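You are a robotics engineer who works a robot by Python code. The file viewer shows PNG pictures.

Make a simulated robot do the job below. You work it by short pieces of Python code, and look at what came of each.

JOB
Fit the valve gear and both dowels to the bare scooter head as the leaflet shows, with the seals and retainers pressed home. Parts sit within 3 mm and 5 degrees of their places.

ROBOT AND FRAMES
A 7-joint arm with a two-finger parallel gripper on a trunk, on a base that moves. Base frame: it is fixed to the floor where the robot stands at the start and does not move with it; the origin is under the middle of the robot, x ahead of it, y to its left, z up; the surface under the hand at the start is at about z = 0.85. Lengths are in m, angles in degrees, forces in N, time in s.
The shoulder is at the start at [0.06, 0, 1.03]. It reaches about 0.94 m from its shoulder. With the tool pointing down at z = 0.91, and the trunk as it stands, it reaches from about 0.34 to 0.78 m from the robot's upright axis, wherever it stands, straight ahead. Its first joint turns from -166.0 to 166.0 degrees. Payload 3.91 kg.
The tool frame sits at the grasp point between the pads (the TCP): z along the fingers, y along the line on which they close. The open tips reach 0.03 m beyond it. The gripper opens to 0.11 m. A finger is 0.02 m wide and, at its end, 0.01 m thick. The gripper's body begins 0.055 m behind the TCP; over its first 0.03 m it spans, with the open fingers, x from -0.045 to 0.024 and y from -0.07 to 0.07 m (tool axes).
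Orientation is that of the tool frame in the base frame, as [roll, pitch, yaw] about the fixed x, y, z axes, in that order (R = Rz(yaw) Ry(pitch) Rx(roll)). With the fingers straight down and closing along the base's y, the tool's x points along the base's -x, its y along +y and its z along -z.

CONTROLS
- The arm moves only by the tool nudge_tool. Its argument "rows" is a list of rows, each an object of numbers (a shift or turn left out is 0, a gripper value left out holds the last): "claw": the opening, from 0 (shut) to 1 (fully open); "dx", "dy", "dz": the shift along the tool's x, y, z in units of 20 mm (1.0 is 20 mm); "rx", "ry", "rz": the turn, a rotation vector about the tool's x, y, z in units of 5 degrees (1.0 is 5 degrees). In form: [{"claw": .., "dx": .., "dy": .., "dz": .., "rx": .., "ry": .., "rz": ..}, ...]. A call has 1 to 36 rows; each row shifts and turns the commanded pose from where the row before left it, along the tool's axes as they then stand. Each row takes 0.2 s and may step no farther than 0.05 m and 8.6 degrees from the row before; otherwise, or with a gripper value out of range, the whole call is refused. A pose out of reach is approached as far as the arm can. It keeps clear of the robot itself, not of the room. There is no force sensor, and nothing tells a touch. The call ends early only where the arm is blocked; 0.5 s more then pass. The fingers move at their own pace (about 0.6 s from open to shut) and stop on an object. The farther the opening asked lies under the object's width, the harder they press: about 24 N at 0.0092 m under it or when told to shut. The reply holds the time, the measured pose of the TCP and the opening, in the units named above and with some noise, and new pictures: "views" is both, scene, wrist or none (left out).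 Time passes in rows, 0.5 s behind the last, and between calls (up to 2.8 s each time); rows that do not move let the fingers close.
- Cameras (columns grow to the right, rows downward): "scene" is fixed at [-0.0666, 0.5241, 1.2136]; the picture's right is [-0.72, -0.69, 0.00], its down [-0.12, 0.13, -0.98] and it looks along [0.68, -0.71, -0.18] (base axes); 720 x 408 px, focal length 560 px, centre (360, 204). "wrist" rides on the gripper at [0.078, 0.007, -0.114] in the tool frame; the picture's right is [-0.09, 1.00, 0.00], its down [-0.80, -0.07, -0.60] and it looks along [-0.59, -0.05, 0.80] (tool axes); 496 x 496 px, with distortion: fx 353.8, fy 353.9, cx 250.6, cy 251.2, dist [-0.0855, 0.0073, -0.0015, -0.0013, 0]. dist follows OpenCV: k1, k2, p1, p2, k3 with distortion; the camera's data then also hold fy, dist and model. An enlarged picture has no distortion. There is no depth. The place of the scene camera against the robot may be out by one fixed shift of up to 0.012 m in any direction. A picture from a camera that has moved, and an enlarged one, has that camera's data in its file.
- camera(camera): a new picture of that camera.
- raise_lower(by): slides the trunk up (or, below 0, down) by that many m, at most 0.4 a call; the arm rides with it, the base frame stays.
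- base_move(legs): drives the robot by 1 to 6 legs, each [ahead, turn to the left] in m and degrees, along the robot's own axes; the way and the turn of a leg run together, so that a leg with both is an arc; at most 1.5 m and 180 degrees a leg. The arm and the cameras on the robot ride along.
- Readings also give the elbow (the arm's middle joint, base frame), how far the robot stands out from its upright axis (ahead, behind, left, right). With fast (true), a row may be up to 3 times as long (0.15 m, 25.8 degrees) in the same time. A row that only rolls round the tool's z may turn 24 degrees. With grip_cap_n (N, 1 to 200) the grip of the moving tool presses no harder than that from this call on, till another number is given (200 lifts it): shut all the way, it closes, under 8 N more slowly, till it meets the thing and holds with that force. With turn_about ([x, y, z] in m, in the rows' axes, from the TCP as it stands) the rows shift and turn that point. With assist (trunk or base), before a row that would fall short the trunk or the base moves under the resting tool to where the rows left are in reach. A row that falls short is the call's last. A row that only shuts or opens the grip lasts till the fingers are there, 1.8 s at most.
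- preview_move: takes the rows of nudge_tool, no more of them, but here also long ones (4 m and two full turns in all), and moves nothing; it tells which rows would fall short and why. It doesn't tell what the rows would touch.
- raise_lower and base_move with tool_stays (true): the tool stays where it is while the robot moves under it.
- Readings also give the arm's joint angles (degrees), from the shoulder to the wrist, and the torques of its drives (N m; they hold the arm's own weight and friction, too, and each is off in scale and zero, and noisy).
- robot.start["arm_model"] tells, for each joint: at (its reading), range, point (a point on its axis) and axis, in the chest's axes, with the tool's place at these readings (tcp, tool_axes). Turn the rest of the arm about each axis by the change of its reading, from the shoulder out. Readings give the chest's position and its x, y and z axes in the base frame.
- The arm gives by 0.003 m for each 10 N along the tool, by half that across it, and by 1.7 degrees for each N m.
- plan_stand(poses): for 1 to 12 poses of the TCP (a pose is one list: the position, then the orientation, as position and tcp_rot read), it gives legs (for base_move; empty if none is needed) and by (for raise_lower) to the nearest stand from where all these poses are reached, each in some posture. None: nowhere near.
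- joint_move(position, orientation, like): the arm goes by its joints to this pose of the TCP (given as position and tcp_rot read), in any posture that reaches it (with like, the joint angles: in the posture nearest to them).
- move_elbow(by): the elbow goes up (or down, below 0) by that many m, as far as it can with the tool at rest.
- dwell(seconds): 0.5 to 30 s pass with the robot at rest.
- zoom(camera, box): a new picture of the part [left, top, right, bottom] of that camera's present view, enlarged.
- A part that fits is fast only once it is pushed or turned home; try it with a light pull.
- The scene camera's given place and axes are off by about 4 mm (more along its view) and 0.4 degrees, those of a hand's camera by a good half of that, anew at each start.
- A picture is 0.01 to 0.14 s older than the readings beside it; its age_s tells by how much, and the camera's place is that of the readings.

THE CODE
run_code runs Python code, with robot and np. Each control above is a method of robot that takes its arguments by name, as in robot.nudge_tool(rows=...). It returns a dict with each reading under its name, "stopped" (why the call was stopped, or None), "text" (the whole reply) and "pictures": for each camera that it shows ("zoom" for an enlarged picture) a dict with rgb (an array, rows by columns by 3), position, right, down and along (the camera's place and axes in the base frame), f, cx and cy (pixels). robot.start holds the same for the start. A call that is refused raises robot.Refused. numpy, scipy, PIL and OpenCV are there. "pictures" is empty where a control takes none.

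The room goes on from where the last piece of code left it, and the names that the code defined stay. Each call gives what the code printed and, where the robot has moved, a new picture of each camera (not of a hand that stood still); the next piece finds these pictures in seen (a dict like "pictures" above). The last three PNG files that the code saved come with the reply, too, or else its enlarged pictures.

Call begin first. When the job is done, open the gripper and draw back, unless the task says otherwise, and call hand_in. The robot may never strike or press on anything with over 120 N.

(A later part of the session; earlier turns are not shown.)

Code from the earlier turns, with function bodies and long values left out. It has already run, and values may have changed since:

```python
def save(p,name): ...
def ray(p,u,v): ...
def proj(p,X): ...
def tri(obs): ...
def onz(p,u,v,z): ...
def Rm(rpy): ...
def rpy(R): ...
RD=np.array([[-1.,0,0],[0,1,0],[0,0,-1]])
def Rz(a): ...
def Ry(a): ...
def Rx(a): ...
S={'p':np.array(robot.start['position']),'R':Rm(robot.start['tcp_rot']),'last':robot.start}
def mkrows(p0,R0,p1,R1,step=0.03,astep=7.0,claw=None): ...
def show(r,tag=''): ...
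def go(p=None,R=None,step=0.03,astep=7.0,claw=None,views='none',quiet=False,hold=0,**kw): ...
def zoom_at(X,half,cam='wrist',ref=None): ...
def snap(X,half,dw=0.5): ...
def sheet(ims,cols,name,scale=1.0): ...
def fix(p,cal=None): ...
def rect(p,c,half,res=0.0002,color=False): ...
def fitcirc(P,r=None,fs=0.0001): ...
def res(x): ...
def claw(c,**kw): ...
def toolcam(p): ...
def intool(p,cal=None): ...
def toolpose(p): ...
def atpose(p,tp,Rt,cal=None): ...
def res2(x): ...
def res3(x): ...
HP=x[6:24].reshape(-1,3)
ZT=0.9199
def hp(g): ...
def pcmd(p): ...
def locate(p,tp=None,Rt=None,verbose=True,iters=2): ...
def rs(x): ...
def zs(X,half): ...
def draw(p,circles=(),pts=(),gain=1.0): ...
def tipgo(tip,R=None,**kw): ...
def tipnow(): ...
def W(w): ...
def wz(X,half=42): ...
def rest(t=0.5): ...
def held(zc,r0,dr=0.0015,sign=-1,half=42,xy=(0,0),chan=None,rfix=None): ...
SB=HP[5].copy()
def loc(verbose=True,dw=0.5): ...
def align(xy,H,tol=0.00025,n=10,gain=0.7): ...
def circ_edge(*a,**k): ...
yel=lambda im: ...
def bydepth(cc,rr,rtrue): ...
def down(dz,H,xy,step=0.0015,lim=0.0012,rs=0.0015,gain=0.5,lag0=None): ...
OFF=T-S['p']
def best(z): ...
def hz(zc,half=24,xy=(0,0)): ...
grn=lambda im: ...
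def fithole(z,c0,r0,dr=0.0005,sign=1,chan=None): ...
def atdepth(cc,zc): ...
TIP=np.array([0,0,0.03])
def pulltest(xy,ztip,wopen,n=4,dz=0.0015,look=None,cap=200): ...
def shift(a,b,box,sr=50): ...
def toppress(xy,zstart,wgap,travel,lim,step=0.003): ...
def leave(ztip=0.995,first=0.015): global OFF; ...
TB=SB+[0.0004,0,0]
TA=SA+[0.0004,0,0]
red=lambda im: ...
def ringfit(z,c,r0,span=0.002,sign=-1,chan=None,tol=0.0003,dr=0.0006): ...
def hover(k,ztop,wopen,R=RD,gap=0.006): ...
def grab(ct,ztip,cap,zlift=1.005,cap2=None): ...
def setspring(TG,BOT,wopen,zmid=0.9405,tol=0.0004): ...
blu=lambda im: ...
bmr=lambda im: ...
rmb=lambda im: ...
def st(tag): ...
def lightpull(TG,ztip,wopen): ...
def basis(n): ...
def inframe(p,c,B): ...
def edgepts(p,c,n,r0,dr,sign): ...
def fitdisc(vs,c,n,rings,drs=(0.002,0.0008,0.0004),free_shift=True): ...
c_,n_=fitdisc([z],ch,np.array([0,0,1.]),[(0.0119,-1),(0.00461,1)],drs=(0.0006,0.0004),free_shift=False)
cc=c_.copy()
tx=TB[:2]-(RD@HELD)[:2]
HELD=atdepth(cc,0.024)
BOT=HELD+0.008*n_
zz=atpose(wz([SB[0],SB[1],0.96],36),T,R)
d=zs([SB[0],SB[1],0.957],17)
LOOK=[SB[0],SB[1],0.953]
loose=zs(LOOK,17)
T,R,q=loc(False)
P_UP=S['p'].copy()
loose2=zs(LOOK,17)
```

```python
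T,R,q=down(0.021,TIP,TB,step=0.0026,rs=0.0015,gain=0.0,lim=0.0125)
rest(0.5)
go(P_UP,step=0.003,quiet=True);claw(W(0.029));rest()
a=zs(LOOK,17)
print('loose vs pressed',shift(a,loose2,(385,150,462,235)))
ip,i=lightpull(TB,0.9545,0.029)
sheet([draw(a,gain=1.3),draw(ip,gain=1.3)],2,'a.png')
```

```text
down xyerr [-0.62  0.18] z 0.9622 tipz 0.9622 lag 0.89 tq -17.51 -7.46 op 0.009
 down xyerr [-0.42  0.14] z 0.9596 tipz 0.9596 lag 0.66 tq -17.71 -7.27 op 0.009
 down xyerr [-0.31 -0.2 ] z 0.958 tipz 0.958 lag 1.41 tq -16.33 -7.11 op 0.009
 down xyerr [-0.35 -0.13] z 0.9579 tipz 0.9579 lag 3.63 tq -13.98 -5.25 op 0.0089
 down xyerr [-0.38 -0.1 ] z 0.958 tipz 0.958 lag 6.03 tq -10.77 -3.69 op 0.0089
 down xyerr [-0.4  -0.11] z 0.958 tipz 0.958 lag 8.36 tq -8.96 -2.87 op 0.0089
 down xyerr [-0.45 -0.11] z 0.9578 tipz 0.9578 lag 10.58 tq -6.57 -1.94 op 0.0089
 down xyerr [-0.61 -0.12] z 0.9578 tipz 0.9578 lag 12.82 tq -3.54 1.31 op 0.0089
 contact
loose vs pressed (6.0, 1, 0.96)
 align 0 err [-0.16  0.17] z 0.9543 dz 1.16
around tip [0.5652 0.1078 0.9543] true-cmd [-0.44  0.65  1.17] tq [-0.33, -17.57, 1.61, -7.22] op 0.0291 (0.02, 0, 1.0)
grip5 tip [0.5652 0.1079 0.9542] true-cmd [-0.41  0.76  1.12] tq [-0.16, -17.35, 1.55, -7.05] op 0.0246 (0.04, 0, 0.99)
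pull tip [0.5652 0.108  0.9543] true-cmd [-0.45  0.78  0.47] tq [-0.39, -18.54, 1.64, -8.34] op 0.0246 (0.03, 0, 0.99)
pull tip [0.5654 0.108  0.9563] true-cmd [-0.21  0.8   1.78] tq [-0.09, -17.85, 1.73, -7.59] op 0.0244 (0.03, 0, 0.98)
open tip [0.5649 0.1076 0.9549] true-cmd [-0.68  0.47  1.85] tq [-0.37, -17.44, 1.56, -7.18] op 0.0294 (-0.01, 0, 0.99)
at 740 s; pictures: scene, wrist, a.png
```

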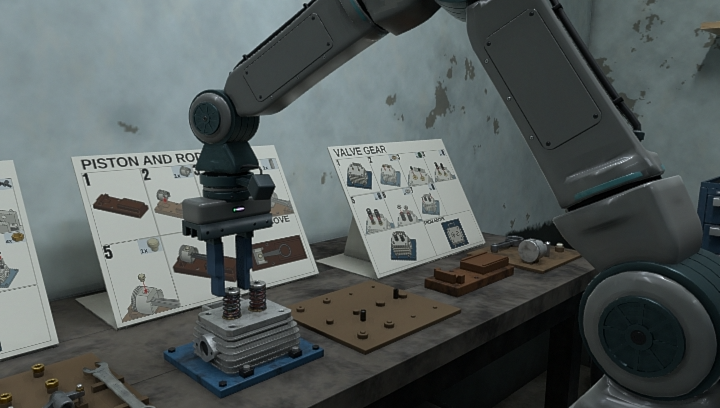

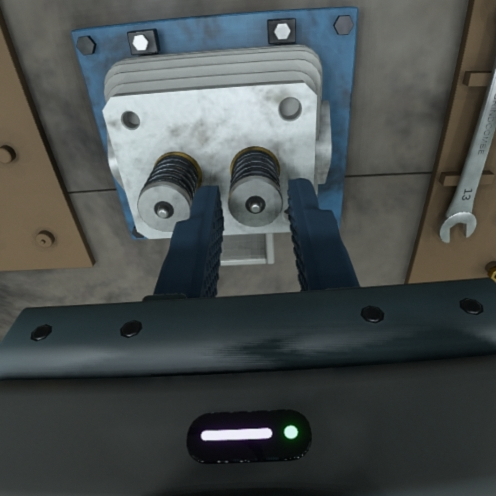

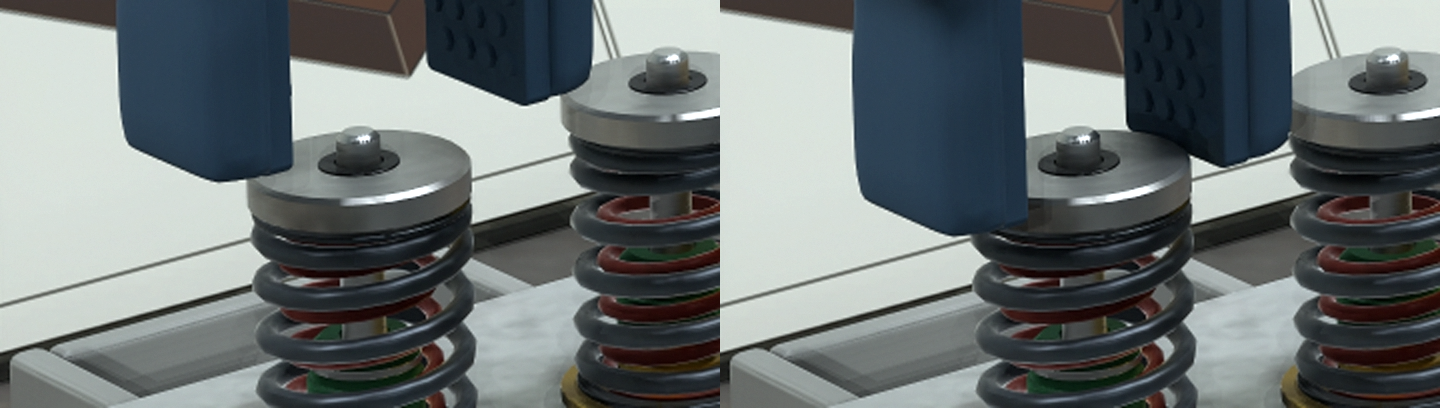

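```python
leave(1.0,0.012)
HF=[];ims=[]
for j,P in ((1,[0.585,0.115,0.995]),(2,[0.625,0.06,0.995])):
    tipgo(P,RD,claw=W(0.06),step=0.02,quiet=True);T,R,q=loc()
    zz=atpose(wz(HP[j],22),T,R);c0=HP[j].copy();c0[2]=ZT
    h1,r1=ringfit(zz,c0,0.0059,sign=1,span=0.0005,tol=0.0003,dr=0.0003)
    HF.append(h1);ims.append(draw(zz,[(h1,r1),(h1-[0,0,0.0007],0.0052),(h1-[0,0,0.008],0.0052)]));print((h1-HP[j])*1000)
c,z=hover('dow1',0.875,0.020)
sheet(ims+[draw(intool(z),[([0,0,0.036],0.0049)],[],2.0)],3,'a.png')
```

```text
loc n 38 med 0.031 true [0.5657 0.1072 1.0306] true-cmd [0.14 0.03 1.93] rot [-0.06  0.04 -0.01]
loc n 46 med 0.039 true [0.5844 0.1168 1.0253] true-cmd [-0.47  1.8   1.97] rot [-0.12  0.24 -0.02]
ring [534.43 127.81 919.9 ] 5.91 33
[ 0.097   0.1528 -0.0332]
loc n 25 med 0.048 true [0.6243 0.06   1.0258] true-cmd [-0.53  0.07  2.47] rot [0.03 0.02 0.01]
ring [592.18  46.21 919.9 ] 5.91 43
[ 0.2124 -0.2424  0.1175]
 t 751.1 pos [0.5321, -0.1177, 0.9127] rot [-179.7, -0.1, 179.9] open 0.0204 err_mm [2.1 1.4 3.3] stopped None
at 752 s; pictures: scene, wrist, a.png
```

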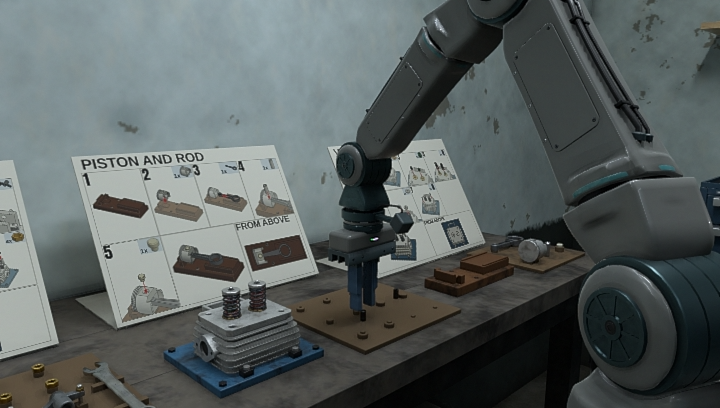

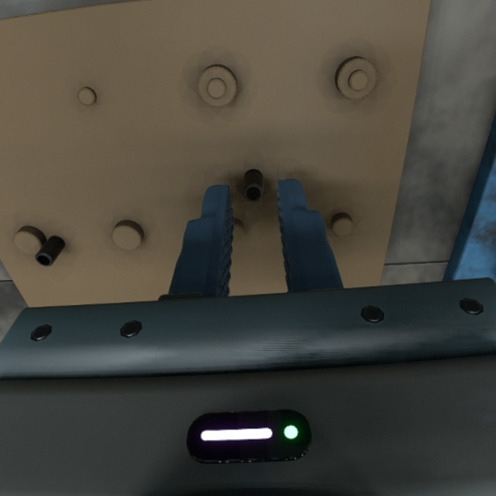

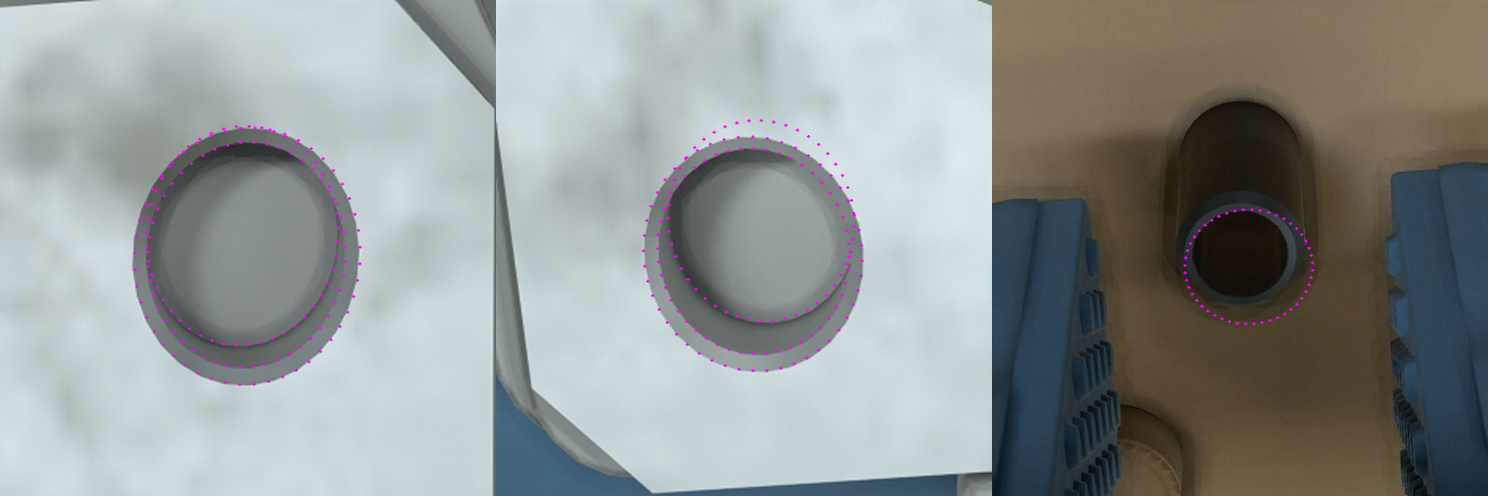

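```python
ct,rt=ringfit(intool(z),[0.001,0,0.036],0.00365,sign=1,chan=blu,tol=0.0003)
grab(ct,0.8675,7,zlift=0.995,cap2=20)
z=hz(0.03,28)
cc,rr=ringfit(z,[0,0,0.0225],0.00365,sign=1,chan=blu,span=0.0015)
HELD=cc.copy();BOT=cc+[0,0,0.018]
HG=HF[0]
tx=HG[:2]-(RD@HELD)[:2]
tipgo([tx[0],tx[1],0.995],step=0.025)
tipgo([tx[0],tx[1],0.96],step=0.01)
tipgo([tx[0],tx[1],0.935],step=0.005)
T,R,q=align(HG,BOT,0.0005,n=6,gain=0.42)
d=zs([HG[0],HG[1],0.928],17);zz=atpose(wz([HG[0],HG[1],0.928],30),T,R)
sheet([draw(z,[(cc,rr),(BOT-[0,0,0.0007],0.005)],gain=1.8),draw(d,[(T+R@BOT+[0,0,0.0007],0.005),(HG,0.0059)],gain=1.3),draw(zz,[(T+R@BOT+[0,0,0.0007],0.005),(HG,0.0059)],gain=1.3)],2,'a.png')
```

```text
ring [ 1.2  -0.51 36.  ] 3.65 48
 t 752.8 pos [0.5296, -0.1197, 0.8972] rot [-179.7, -0.1, 179.9] open 0.0204 err_mm [ 0.6 -0.2  1.3] stopped None
 t 755.0 pos [0.5298, -0.1198, 0.8973] rot [-179.7, -0.1, 179.9] open 0.0097 err_mm [ 0.8 -0.3  1.4] stopped None
 t 756.3 pos [0.5299, -0.1198, 0.8973] rot [-179.8, 0.0, 179.9] open 0.009 err_mm [ 0.9 -0.3  1.4] stopped None
 t 759.9 pos [0.5311, -0.1199, 1.0248] rot [-179.8, 0.1, -180.0] open 0.009 err_mm [ 2.1 -0.4  1.4] stopped None
ring [-0.69 -0.04 22.5 ] 3.7 44
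 t 763.1 pos [0.5335, 0.1274, 1.0237] rot [-179.8, 0.1, -180.0] open 0.009 err_mm [-0.1 -0.4  0.3] stopped None
 t 764.4 pos [0.5339, 0.1264, 0.9909] rot [-179.8, 0.2, -180.0] open 0.009 err_mm [ 0.3 -1.4  2.5] stopped None
 t 765.9 pos [0.5347, 0.1267, 0.9648] rot [-179.8, 0.1, -180.0] open 0.009 err_mm [ 1.1 -1.1  1.4] stopped None
 align 0 err [-1.69  1.38] z 0.9246 dz 1.69
 align 1 err [0.2  0.46] z 0.9242 dz 1.31
 align 2 err [0.23 0.47] z 0.9242 dz 1.3
 align 3 err [-0.46 -0.36] z 0.9252 dz 2.31
 align 4 err [-0.51 -0.34] z 0.9252 dz 2.32
 align 5 err [0.12 0.27] z 0.925 dz 2.12
at 771 s; pictures: scene, wrist, a.png
```

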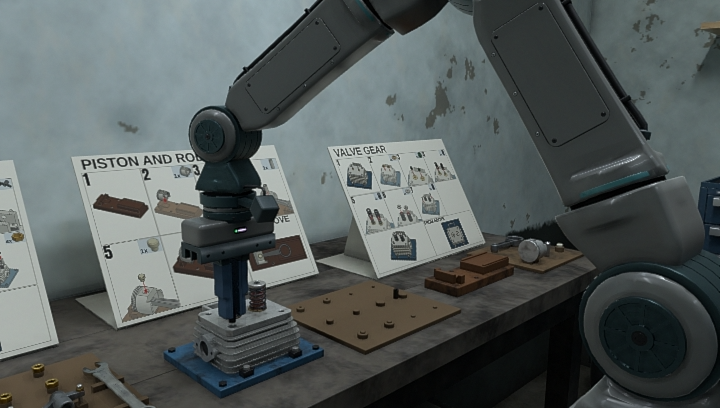

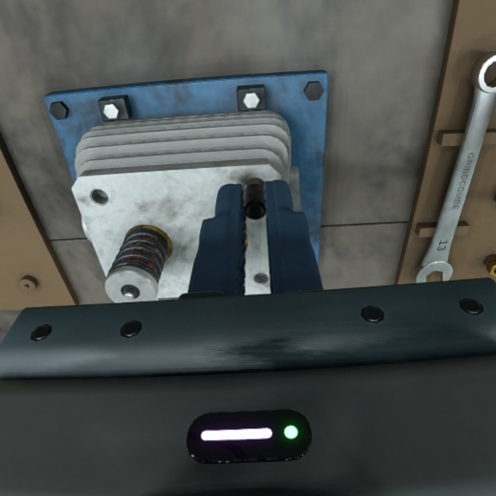

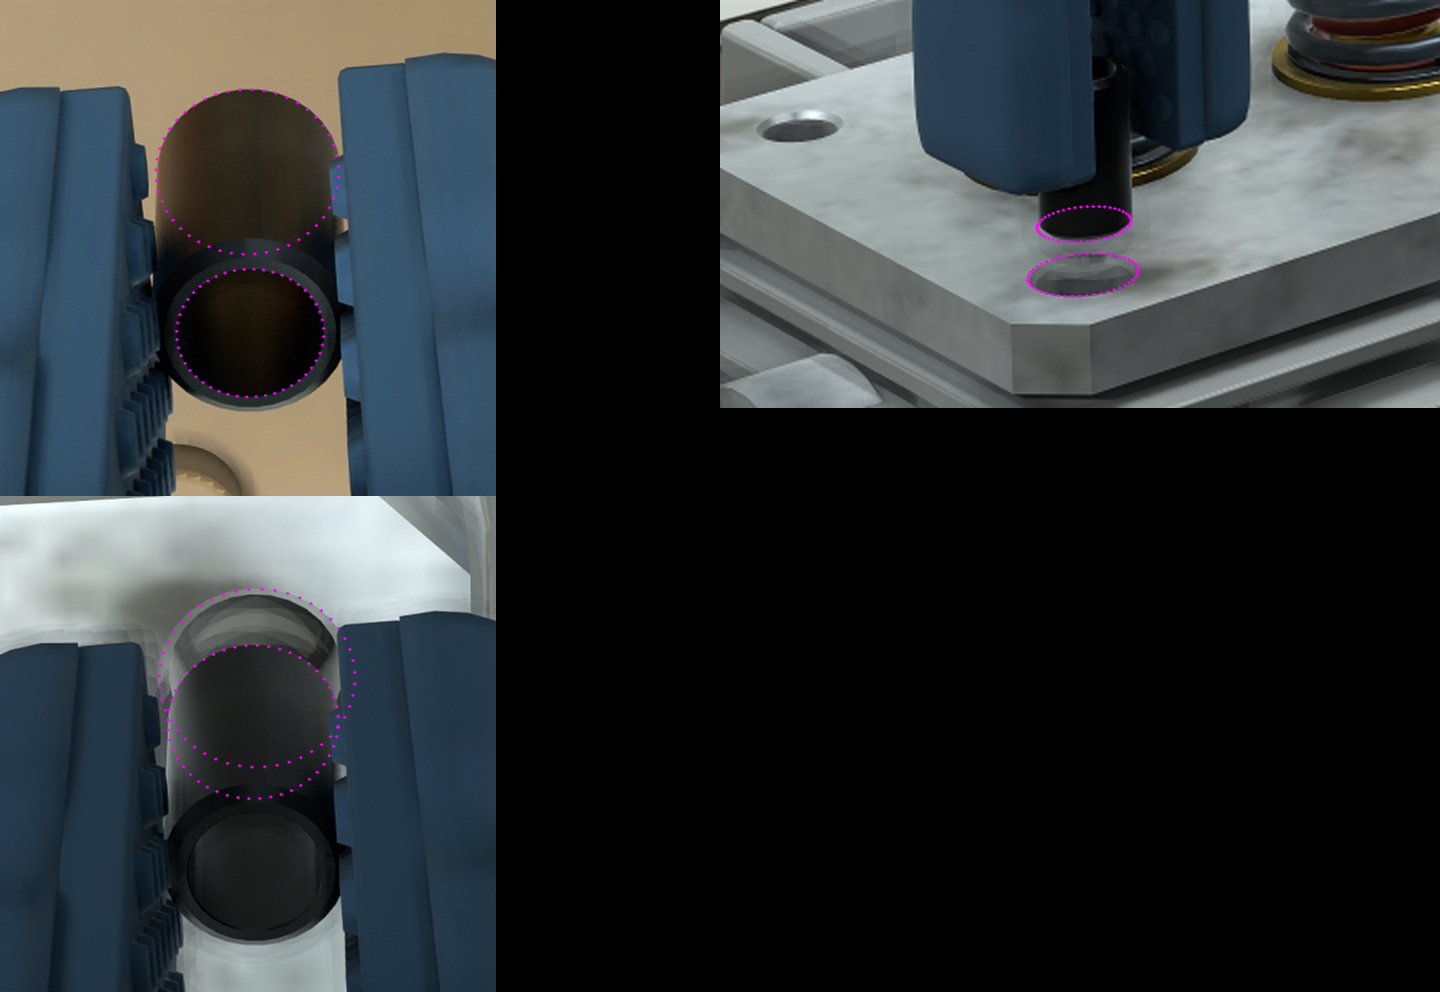

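```python
HELD=atdepth(cc,0.0222);BOT=HELD+[0,0,0.018]
T,R,q=down(0.003,BOT,HG,step=0.0015,rs=0.002,gain=0.3)
T,R,q=align(HG,BOT,0.0004,n=10,gain=0.33)
T,R,q=down((T+R@BOT)[2]-0.9115,BOT,HG,step=0.002,rs=0.002,gain=0.2,lim=0.002)
d=zs([HG[0],HG[1],0.928],17);zz=atpose(wz([HG[0],HG[1],0.924],30),T,R)
sheet([draw(d,[(HG,0.0059)],gain=1.3),draw(zz,[(T+R@HELD,0.0037),(HG,0.0059)],gain=1.3)],2,'a.png')
```

```text
down xyerr [0.15 0.08] z 0.9237 tipz 0.9339 lag -0.05 tq -16.7 -7.22 op 0.009
 down xyerr [ 0.43 -0.13] z 0.9222 tipz 0.9324 lag -0.14 tq -16.94 -6.83 op 0.009
 align 0 err [ 0.37 -0.15] z 0.9222 dz 2.02
 down xyerr [0.86 0.5 ] z 0.9198 tipz 0.93 lag -0.6 tq -16.67 -7.0 op 0.009
 down xyerr [-0.01 -0.17] z 0.9176 tipz 0.9278 lag -1.02 tq -16.58 -6.95 op 0.009
 down xyerr [-0.29 -0.14] z 0.915 tipz 0.9252 lag -1.82 tq -16.74 -6.92 op 0.009
 down xyerr [-0.37 -0.12] z 0.9139 tipz 0.9241 lag -1.21 tq -16.5 -6.95 op 0.009
 down xyerr [0.12 0.14] z 0.9129 tipz 0.9231 lag -0.35 tq -16.36 -6.09 op 0.009
 down xyerr [ 0.17 -0.04] z 0.9117 tipz 0.9219 lag 0.16 tq -16.69 -6.03 op 0.009
at 780 s; pictures: scene, wrist, a.png
```

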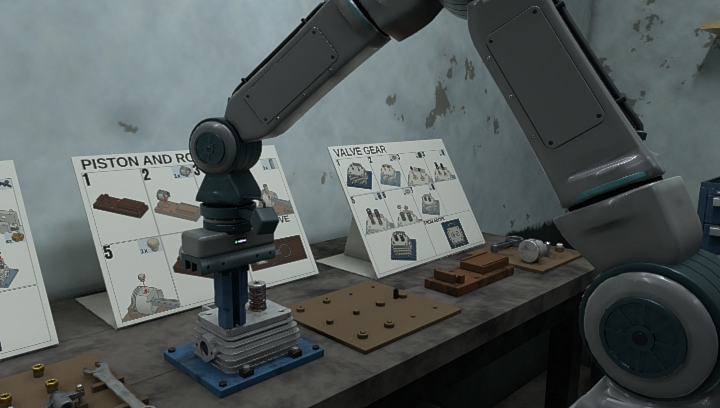

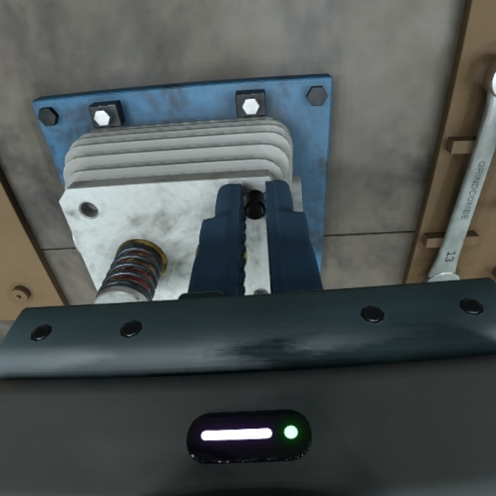

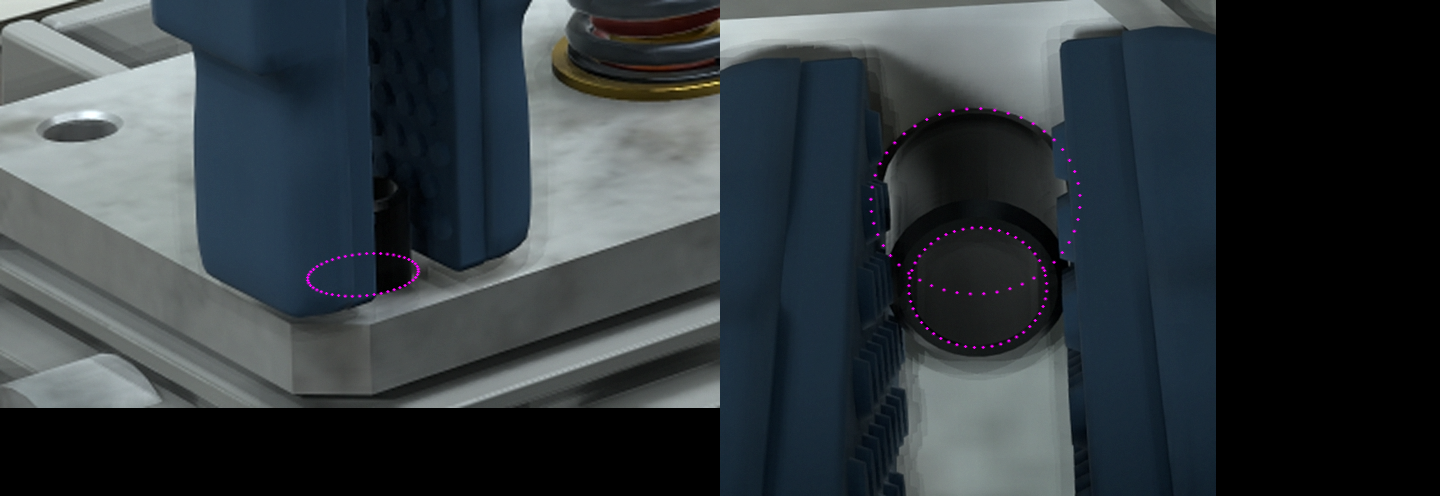

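```python
claw(W(0.017),grip_cap_n=200);rest(0.8)
LOOK=[HG[0],HG[1],0.928];l1=zs(LOOK,17)
go(S['p']+[0,0,0.013],step=0.004,quiet=True)
claw(W(0.002));rest();P_UP=S['p'].copy();l2=zs(LOOK,17)
T,R,q=down(0.016,TIP,HG,step=0.002,rs=0.0015,gain=0.0,lim=0.008)
go(P_UP,step=0.003,quiet=True);rest();l3=zs(LOOK,17)
sheet([draw(l2,gain=1.5),draw(l3,[([HG[0],HG[1],0.930],0.0043)],gain=1.5)],2,'a.png')
```

```text
down xyerr [ 1.12 -0.08] z 0.932 tipz 0.932 lag -0.29 tq -16.83 -6.95 op 0.0
 down xyerr [ 1.1 -0.2] z 0.9301 tipz 0.9301 lag -0.26 tq -16.75 -6.82 op 0.0
 down xyerr [ 1.11 -0.25] z 0.9301 tipz 0.9301 lag 1.77 tq -14.5 -5.7 op 0.0
 down xyerr [ 1.14 -0.28] z 0.9302 tipz 0.9302 lag 3.85 tq -12.24 -4.6 op 0.0
 down xyerr [ 1.09 -0.26] z 0.9301 tipz 0.9301 lag 5.76 tq -10.13 -3.43 op 0.0
locate: too few 2
Traceback (most recent call last):
  File "code75", line 6, in <module>
    T,R,q=down(0.016,TIP,HG,step=0.002,rs=0.0015,gain=0.0,lim=0.008)
          ~~~~^^^^^^^^^^^^^^^^^^^^^^^^^^^^^^^^^^^^^^^^^^^^^^^^^^^^^^
  File "code30", line 7, in down
    go(S['p']+[gain*e[0],gain*e[1],-dz/n],step=rs+0.0005,quiet=True);T,R,q=loc(False);pt=T+R@H;lag=(T-S['p'])[2]-lag0
                                                                     ^^^^^
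TypeError: cannot unpack non-iterable NoneType object
at 789 s; pictures: scene, wrist, 2450_zoom.png, 2454_zoom.png, 2458_zoom.png
```

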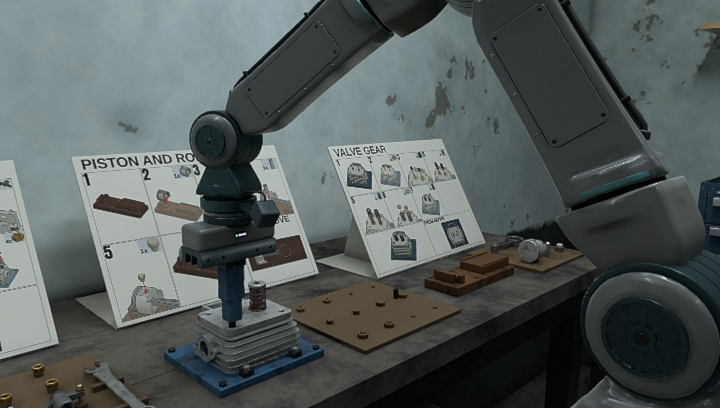

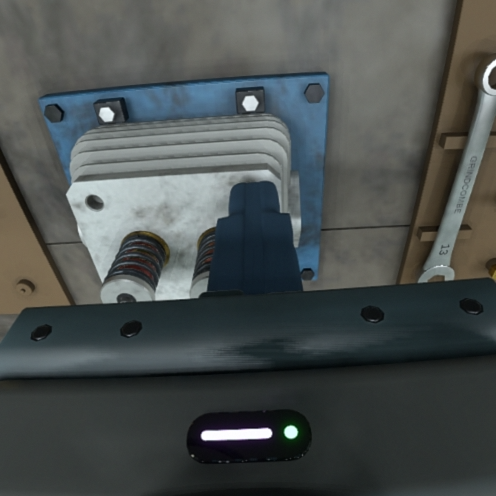

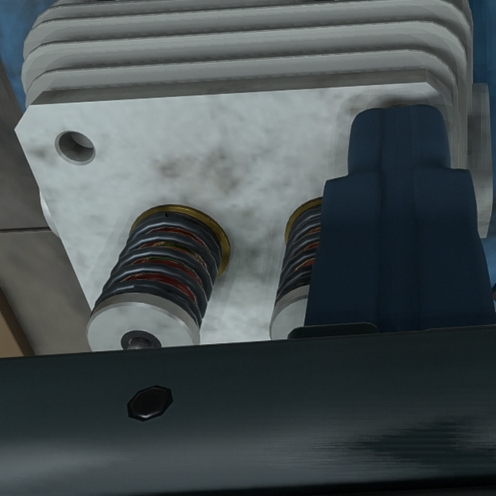

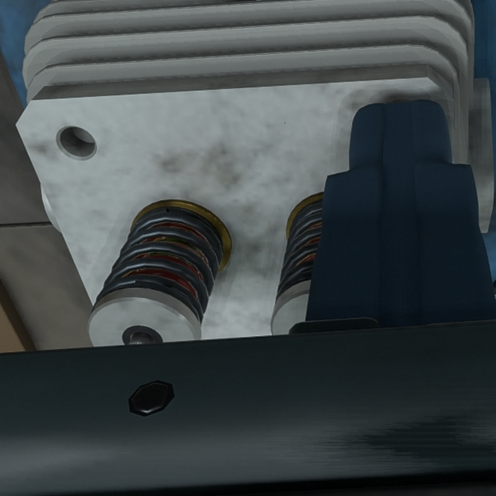

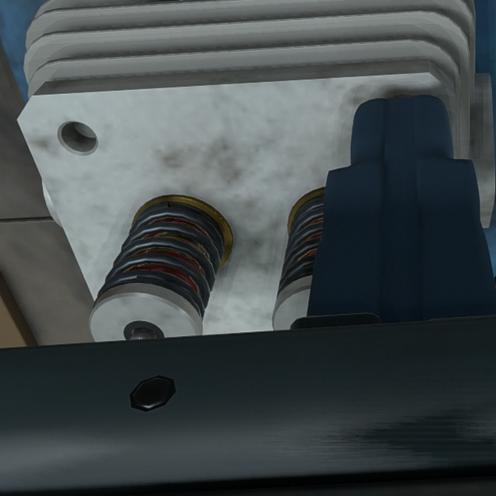

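```python
go(P_UP,step=0.003,quiet=True);rest();l3=zs(LOOK,17)
leave(0.995,0.01)
c,z=hover('dow2',0.875,0.019)
ct,rt=ringfit(intool(z),[0.0005,0,0.036],0.00365,sign=1,chan=blu,tol=0.0003)
sheet([draw(l2,gain=1.5),draw(l3,[([HG[0],HG[1],0.930],0.0043)],gain=1.5),draw(intool(z),[(ct,rt)],[],2.0),draw(zs(c,17),pts=[tipnow()],gain=1.5)],2,'a.png')
```

```text
loc n 28 med 0.025 true [0.5336 0.1285 1.0236] true-cmd [ 0.67 -0.11  0.22] rot [-0.04  0.02  0.06]
 t 800.6 pos [0.5622, -0.2391, 0.9126] rot [-179.9, 0.1, -179.9] open 0.019 err_mm [ 2.8 -0.9  1.5] stopped None
ring [ 2.9   0.57 36.  ] 3.61 46
at 801 s; pictures: scene, wrist, a.png
```

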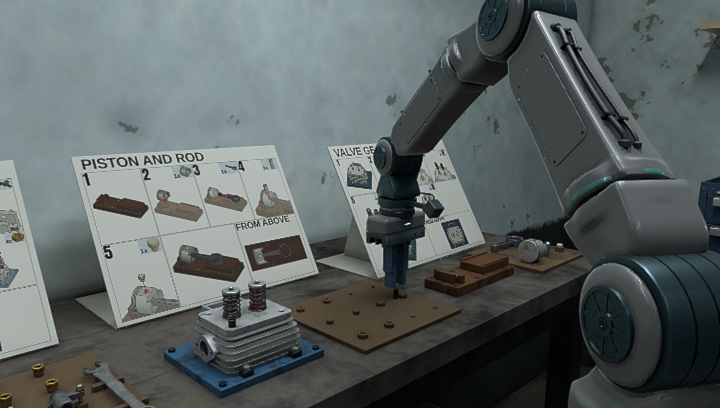

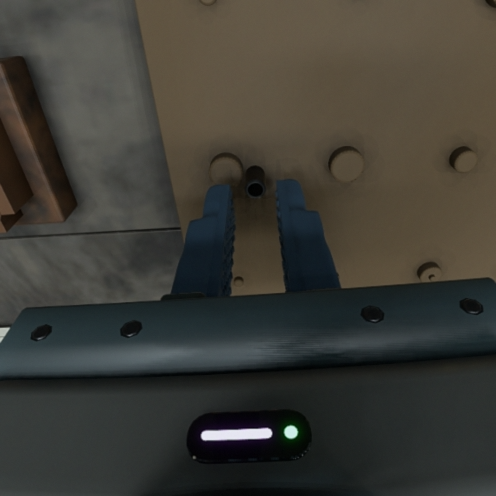

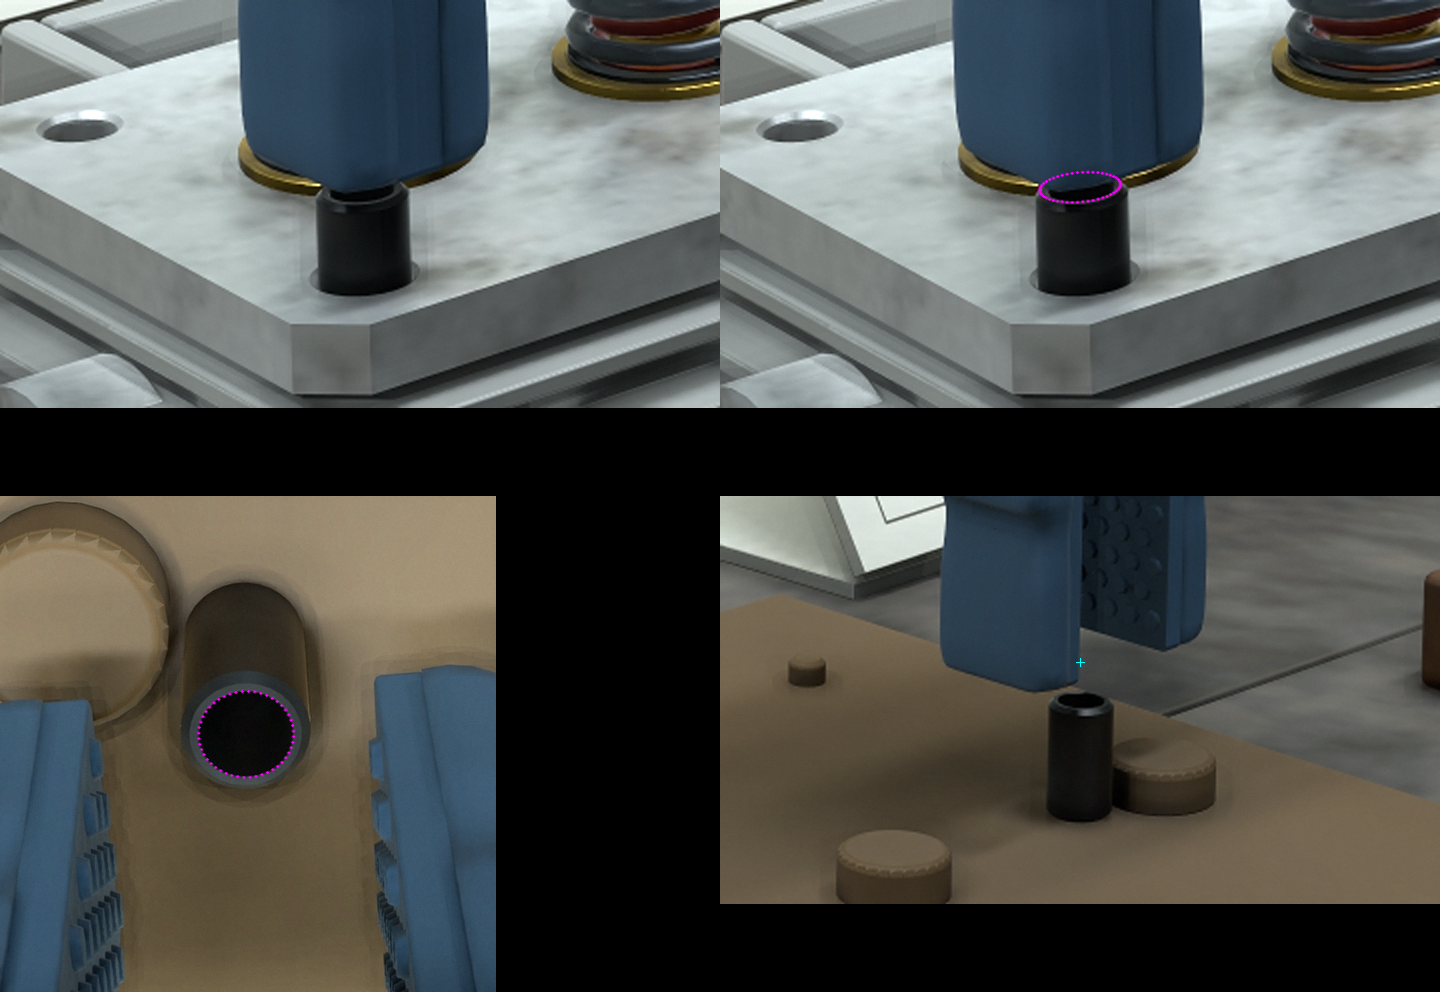

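```python
OFF=OFF+[0,0,0.0013]
ct=atdepth(ct,0.0373)
grab(ct,0.8675,7,zlift=0.995,cap2=20)
z=hz(0.03,28)
cc,rr=ringfit(z,[0,0,0.0223],0.00367,sign=1,chan=blu,span=0.0015)
HELD=cc.copy();BOT=cc+[0,0,0.018]
HG=HF[1]
tx=HG[:2]-(RD@HELD)[:2]
tipgo([tx[0],tx[1],0.995],step=0.025)
tipgo([tx[0],tx[1],0.972],step=0.008)
T,R,q=align(HG,BOT,0.0008,n=4,gain=0.5)
go(S['p']-[0,0,(T+R@BOT)[2]-0.9245],step=0.004)
T,R,q=align(HG,BOT,0.0005,n=6,gain=0.42)
d=zs([HG[0],HG[1],0.935],22);zz=atpose(wz([HG[0],HG[1],0.928],30),T,R)
sheet([draw(z,[(cc,rr),(BOT-[0,0,0.0007],0.005)],gain=1.8),draw(d,[(T+R@BOT+[0,0,0.0007],0.005),(HG,0.0059)],gain=1.3),draw(zz,[(T+R@BOT+[0,0,0.0007],0.005),(HG,0.0059)],gain=1.3)],2,'a.png')
```

```text
t 802.4 pos [0.5588, -0.2378, 0.8974] rot [-179.9, 0.1, -179.9] open 0.019 err_mm [ 1.2 -0.   1.1] stopped None
 t 804.7 pos [0.5589, -0.2379, 0.897] rot [-179.9, 0.1, -179.9] open 0.0092 err_mm [ 1.3 -0.1  0.7] stopped None
 t 806.5 pos [0.5589, -0.2379, 0.897] rot [-179.9, 0.1, -179.9] open 0.0092 err_mm [ 1.3 -0.1  0.7] stopped None
 t 810.8 pos [0.5585, -0.2378, 1.0239] rot [-180.0, 0.2, -179.9] open 0.0092 err_mm [ 0.9 -0.   0.1] stopped None
ring [-0.47 -0.03 22.3 ] 3.71 44
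 t 813.8 pos [0.5935, 0.0481, 1.0239] rot [179.9, 0.1, -180.0] open 0.0092 err_mm [2.5 1.7 0.1] stopped None
 t 814.7 pos [0.5932, 0.046, 0.9998] rot [179.9, 0.1, -180.0] open 0.0092 err_mm [ 2.2 -0.4 -1. ] stopped None
 align 0 err [-2.08  0.3 ] z 0.9606 dz 0.17
 align 1 err [-0.76 -0.19] z 0.96 dz -0.46
 t 818.8 pos [0.5918, 0.0461, 0.9652] rot [179.9, 0.0, 180.0] open 0.0092 err_mm [ 1.8 -0.4 -0.1] stopped None
 align 0 err [-0.74  0.41] z 0.9251 dz 0.12
 align 1 err [-0.38  0.91] z 0.9253 dz 0.34
 align 2 err [ 0.04 -0.41] z 0.9251 dz 0.16
at 822 s; pictures: scene, wrist, a.png
```

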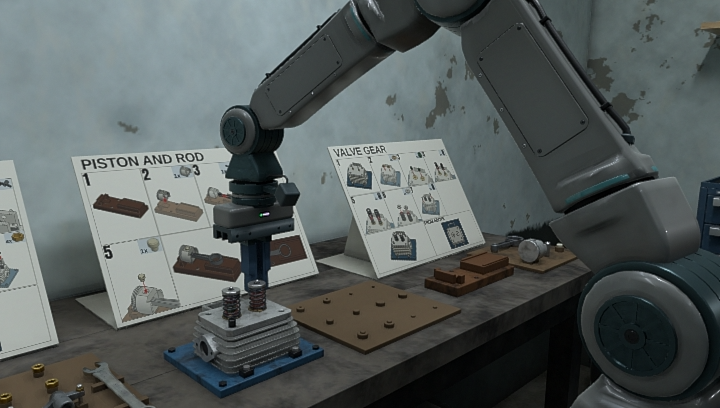

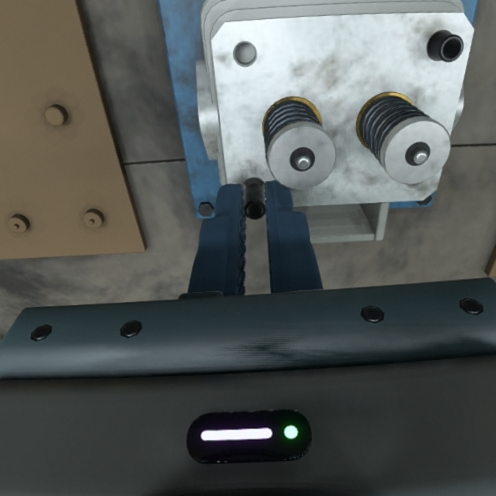

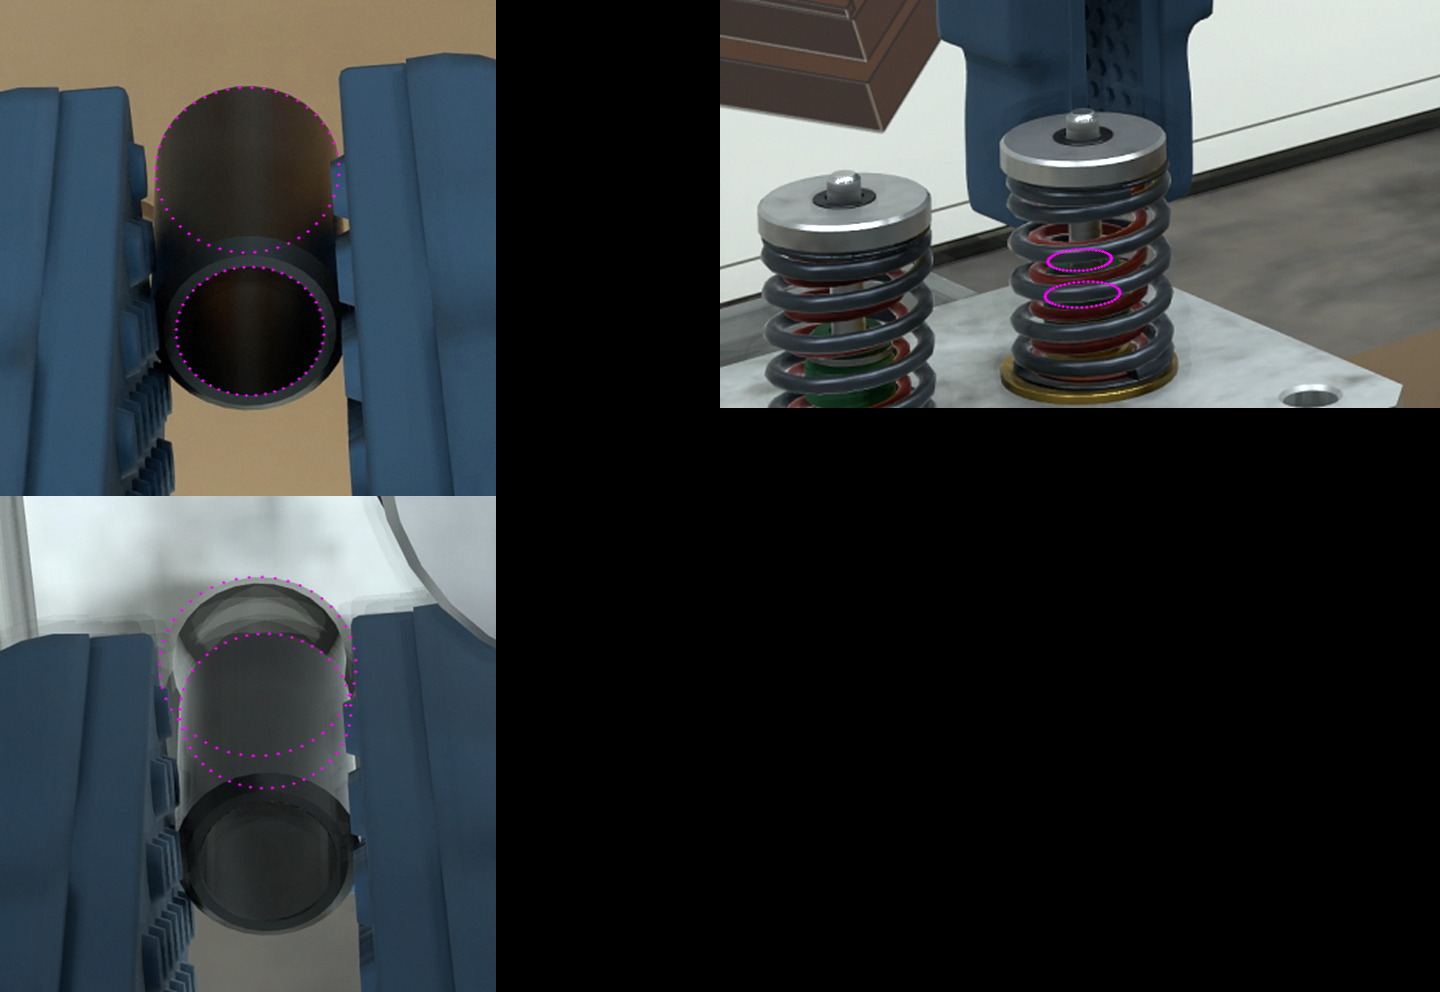

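```python
HELD=atdepth(cc,0.0221);BOT=HELD+[0,0,0.018]
T,R,q=down(0.003,BOT,HG,step=0.0015,rs=0.002,gain=0.3)
T,R,q=align(HG,BOT,0.0004,n=10,gain=0.33)
T,R,q=down((T+R@BOT)[2]-0.9122,BOT,HG,step=0.002,rs=0.002,gain=0.2,lim=0.002)
zz=atpose(wz([HG[0],HG[1],0.924],30),T,R)
sheet([draw(zz,[(T+R@HELD,0.0037),(HG,0.0059)],gain=1.3)],1,'a.png')
```

```text
down xyerr [ 0.4  -0.17] z 0.9237 tipz 0.9338 lag -0.07 tq -19.17 -7.26 op 0.0092
 down xyerr [ 0.38 -0.1 ] z 0.9221 tipz 0.9322 lag -0.23 tq -19.09 -7.06 op 0.0092
 align 0 err [ 0.44 -0.21] z 0.9224 dz 0.2
 align 1 err [-0.01 -0.47] z 0.9228 dz 0.64
 align 2 err [ 0.14 -0.37] z 0.9222 dz 0.05
 down xyerr [ 0.45 -0.14] z 0.92 tipz 0.9301 lag -0.55 tq -19.21 -6.92 op 0.0092
 down xyerr [-0.3   0.25] z 0.9194 tipz 0.9295 lag 0.47 tq -18.34 -7.52 op 0.0092
 down xyerr [-0.16  0.33] z 0.918 tipz 0.9281 lag 0.79 tq -18.22 -7.05 op 0.0092
 down xyerr [-0.39  0.18] z 0.9169 tipz 0.927 lag 1.31 tq -18.92 -6.94 op 0.0092
 down xyerr [-0.29 -0.01] z 0.9152 tipz 0.9253 lag 1.28 tq -18.92 -6.49 op 0.0092
 down xyerr [-0.38  0.01] z 0.9126 tipz 0.9227 lag 0.41 tq -18.46 -7.19 op 0.0092
at 836 s; pictures: scene, wrist, a.png
```

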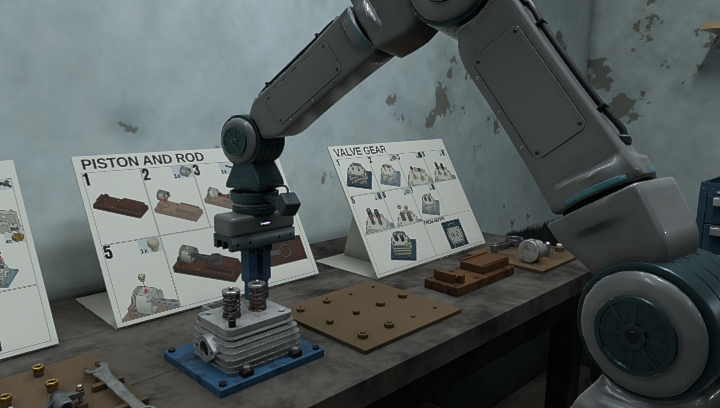

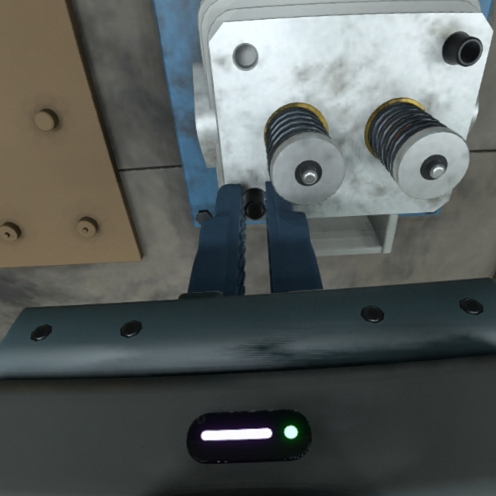

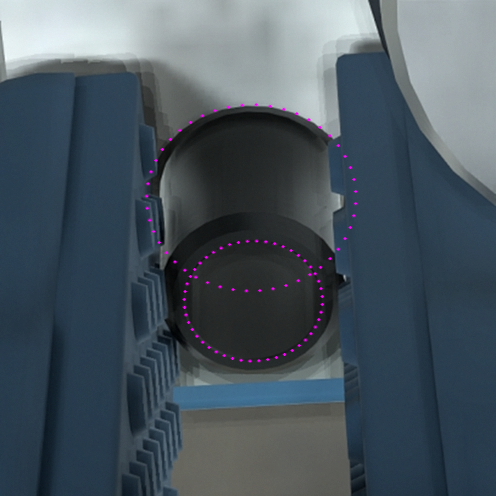

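```python
claw(W(0.016),grip_cap_n=200);rest(0.8)
go(S['p']+[0,0,0.012],step=0.004,quiet=True)
claw(W(0.002));rest();P_UP=S['p'].copy()
try:
    T,R,q=down(0.012,TIP,HG,step=0.002,rs=0.0015,gain=0.0,lim=0.0045)
finally:
    go(P_UP,step=0.003,quiet=True);rest()
leave(1.0,0.02)
FV=[]
for P,Rr in [([0.55,0.087,0.99],RD),([0.62,0.087,1.0],RD),([0.555,0.075,1.0],Rz(60)@RD),([0.555,0.10,1.0],Rz(-60)@RD)]:
    tipgo(P,Rr,claw=1.0,step=0.015,quiet=True);o=loc();FV.append(atpose(wz([0.563,0.087,0.935],100),o[0],o[1]) if o else wz([0.563,0.087,0.935],100))
tipgo([0.48,0.0,1.08],RD,step=0.02);rest()
ref=[([HF[0][0],HF[0][1],0.930],0.0043),([HF[1][0],HF[1][1],0.930],0.0043),([TA[0],TA[1],0.958],0.0119),([TB[0],TB[1],0.958],0.0119),([TA[0],TA[1],0.9212],0.0135),([TB[0],TB[1],0.9212],0.0135)]
sheet([draw(v,ref[:4]) for v in FV],2,'a.png')
sheet([draw(zs([0.563,0.09,0.938],27),gain=1.4)],1,'b.png',2)
```

```text
down xyerr [1.26 0.66] z 0.9339 tipz 0.9339 lag 0.62 tq -18.42 -7.26 op 0.0002
 down xyerr [1.23 0.56] z 0.9318 tipz 0.9318 lag 0.48 tq -18.8 -7.2 op 0.0002
 down xyerr [1.16 0.46] z 0.9299 tipz 0.9299 lag 0.59 tq -17.21 -6.46 op 0.0002
 down xyerr [1.14 0.48] z 0.9299 tipz 0.9299 lag 2.6 tq -15.22 -5.36 op 0.0002
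 down xyerr [1.12 0.46] z 0.9299 tipz 0.9299 lag 4.61 tq -13.26 -4.16 op 0.0002
 contact
loc n 46 med 0.051 true [0.5907 0.0456 1.0293] true-cmd [ 0.93 -1.13  0.56] rot [ 0.03  0.01 -0.03]
loc n 35 med 0.03 true [0.5494 0.0889 1.0209] true-cmd [0.29 0.73 1.11] rot [-0.04  0.03 -0.09]
loc n 24 med 0.037 true [0.6193 0.0868 1.031 ] true-cmd [ 0.22 -1.29  1.27] rot [ 0.   -0.01 -0.14]
loc n 41 med 0.023 true [0.5543 0.0756 1.0299] true-cmd [ 0.18 -0.53  0.14] rot [0.01 0.03 0.06]
loc n 40 med 0.031 true [0.5559 0.0996 1.0298] true-cmd [ 1.8  -1.48  0.05] rot [0.03 0.09 0.21]
 t 863.2 pos [0.4803, 0.0004, 1.1113] rot [179.9, 0.3, -179.8] open 0.1098 err_mm [ 1.2 -0.7  1.6] stopped None
at 864 s; pictures: scene, wrist, a.png, b.png
```

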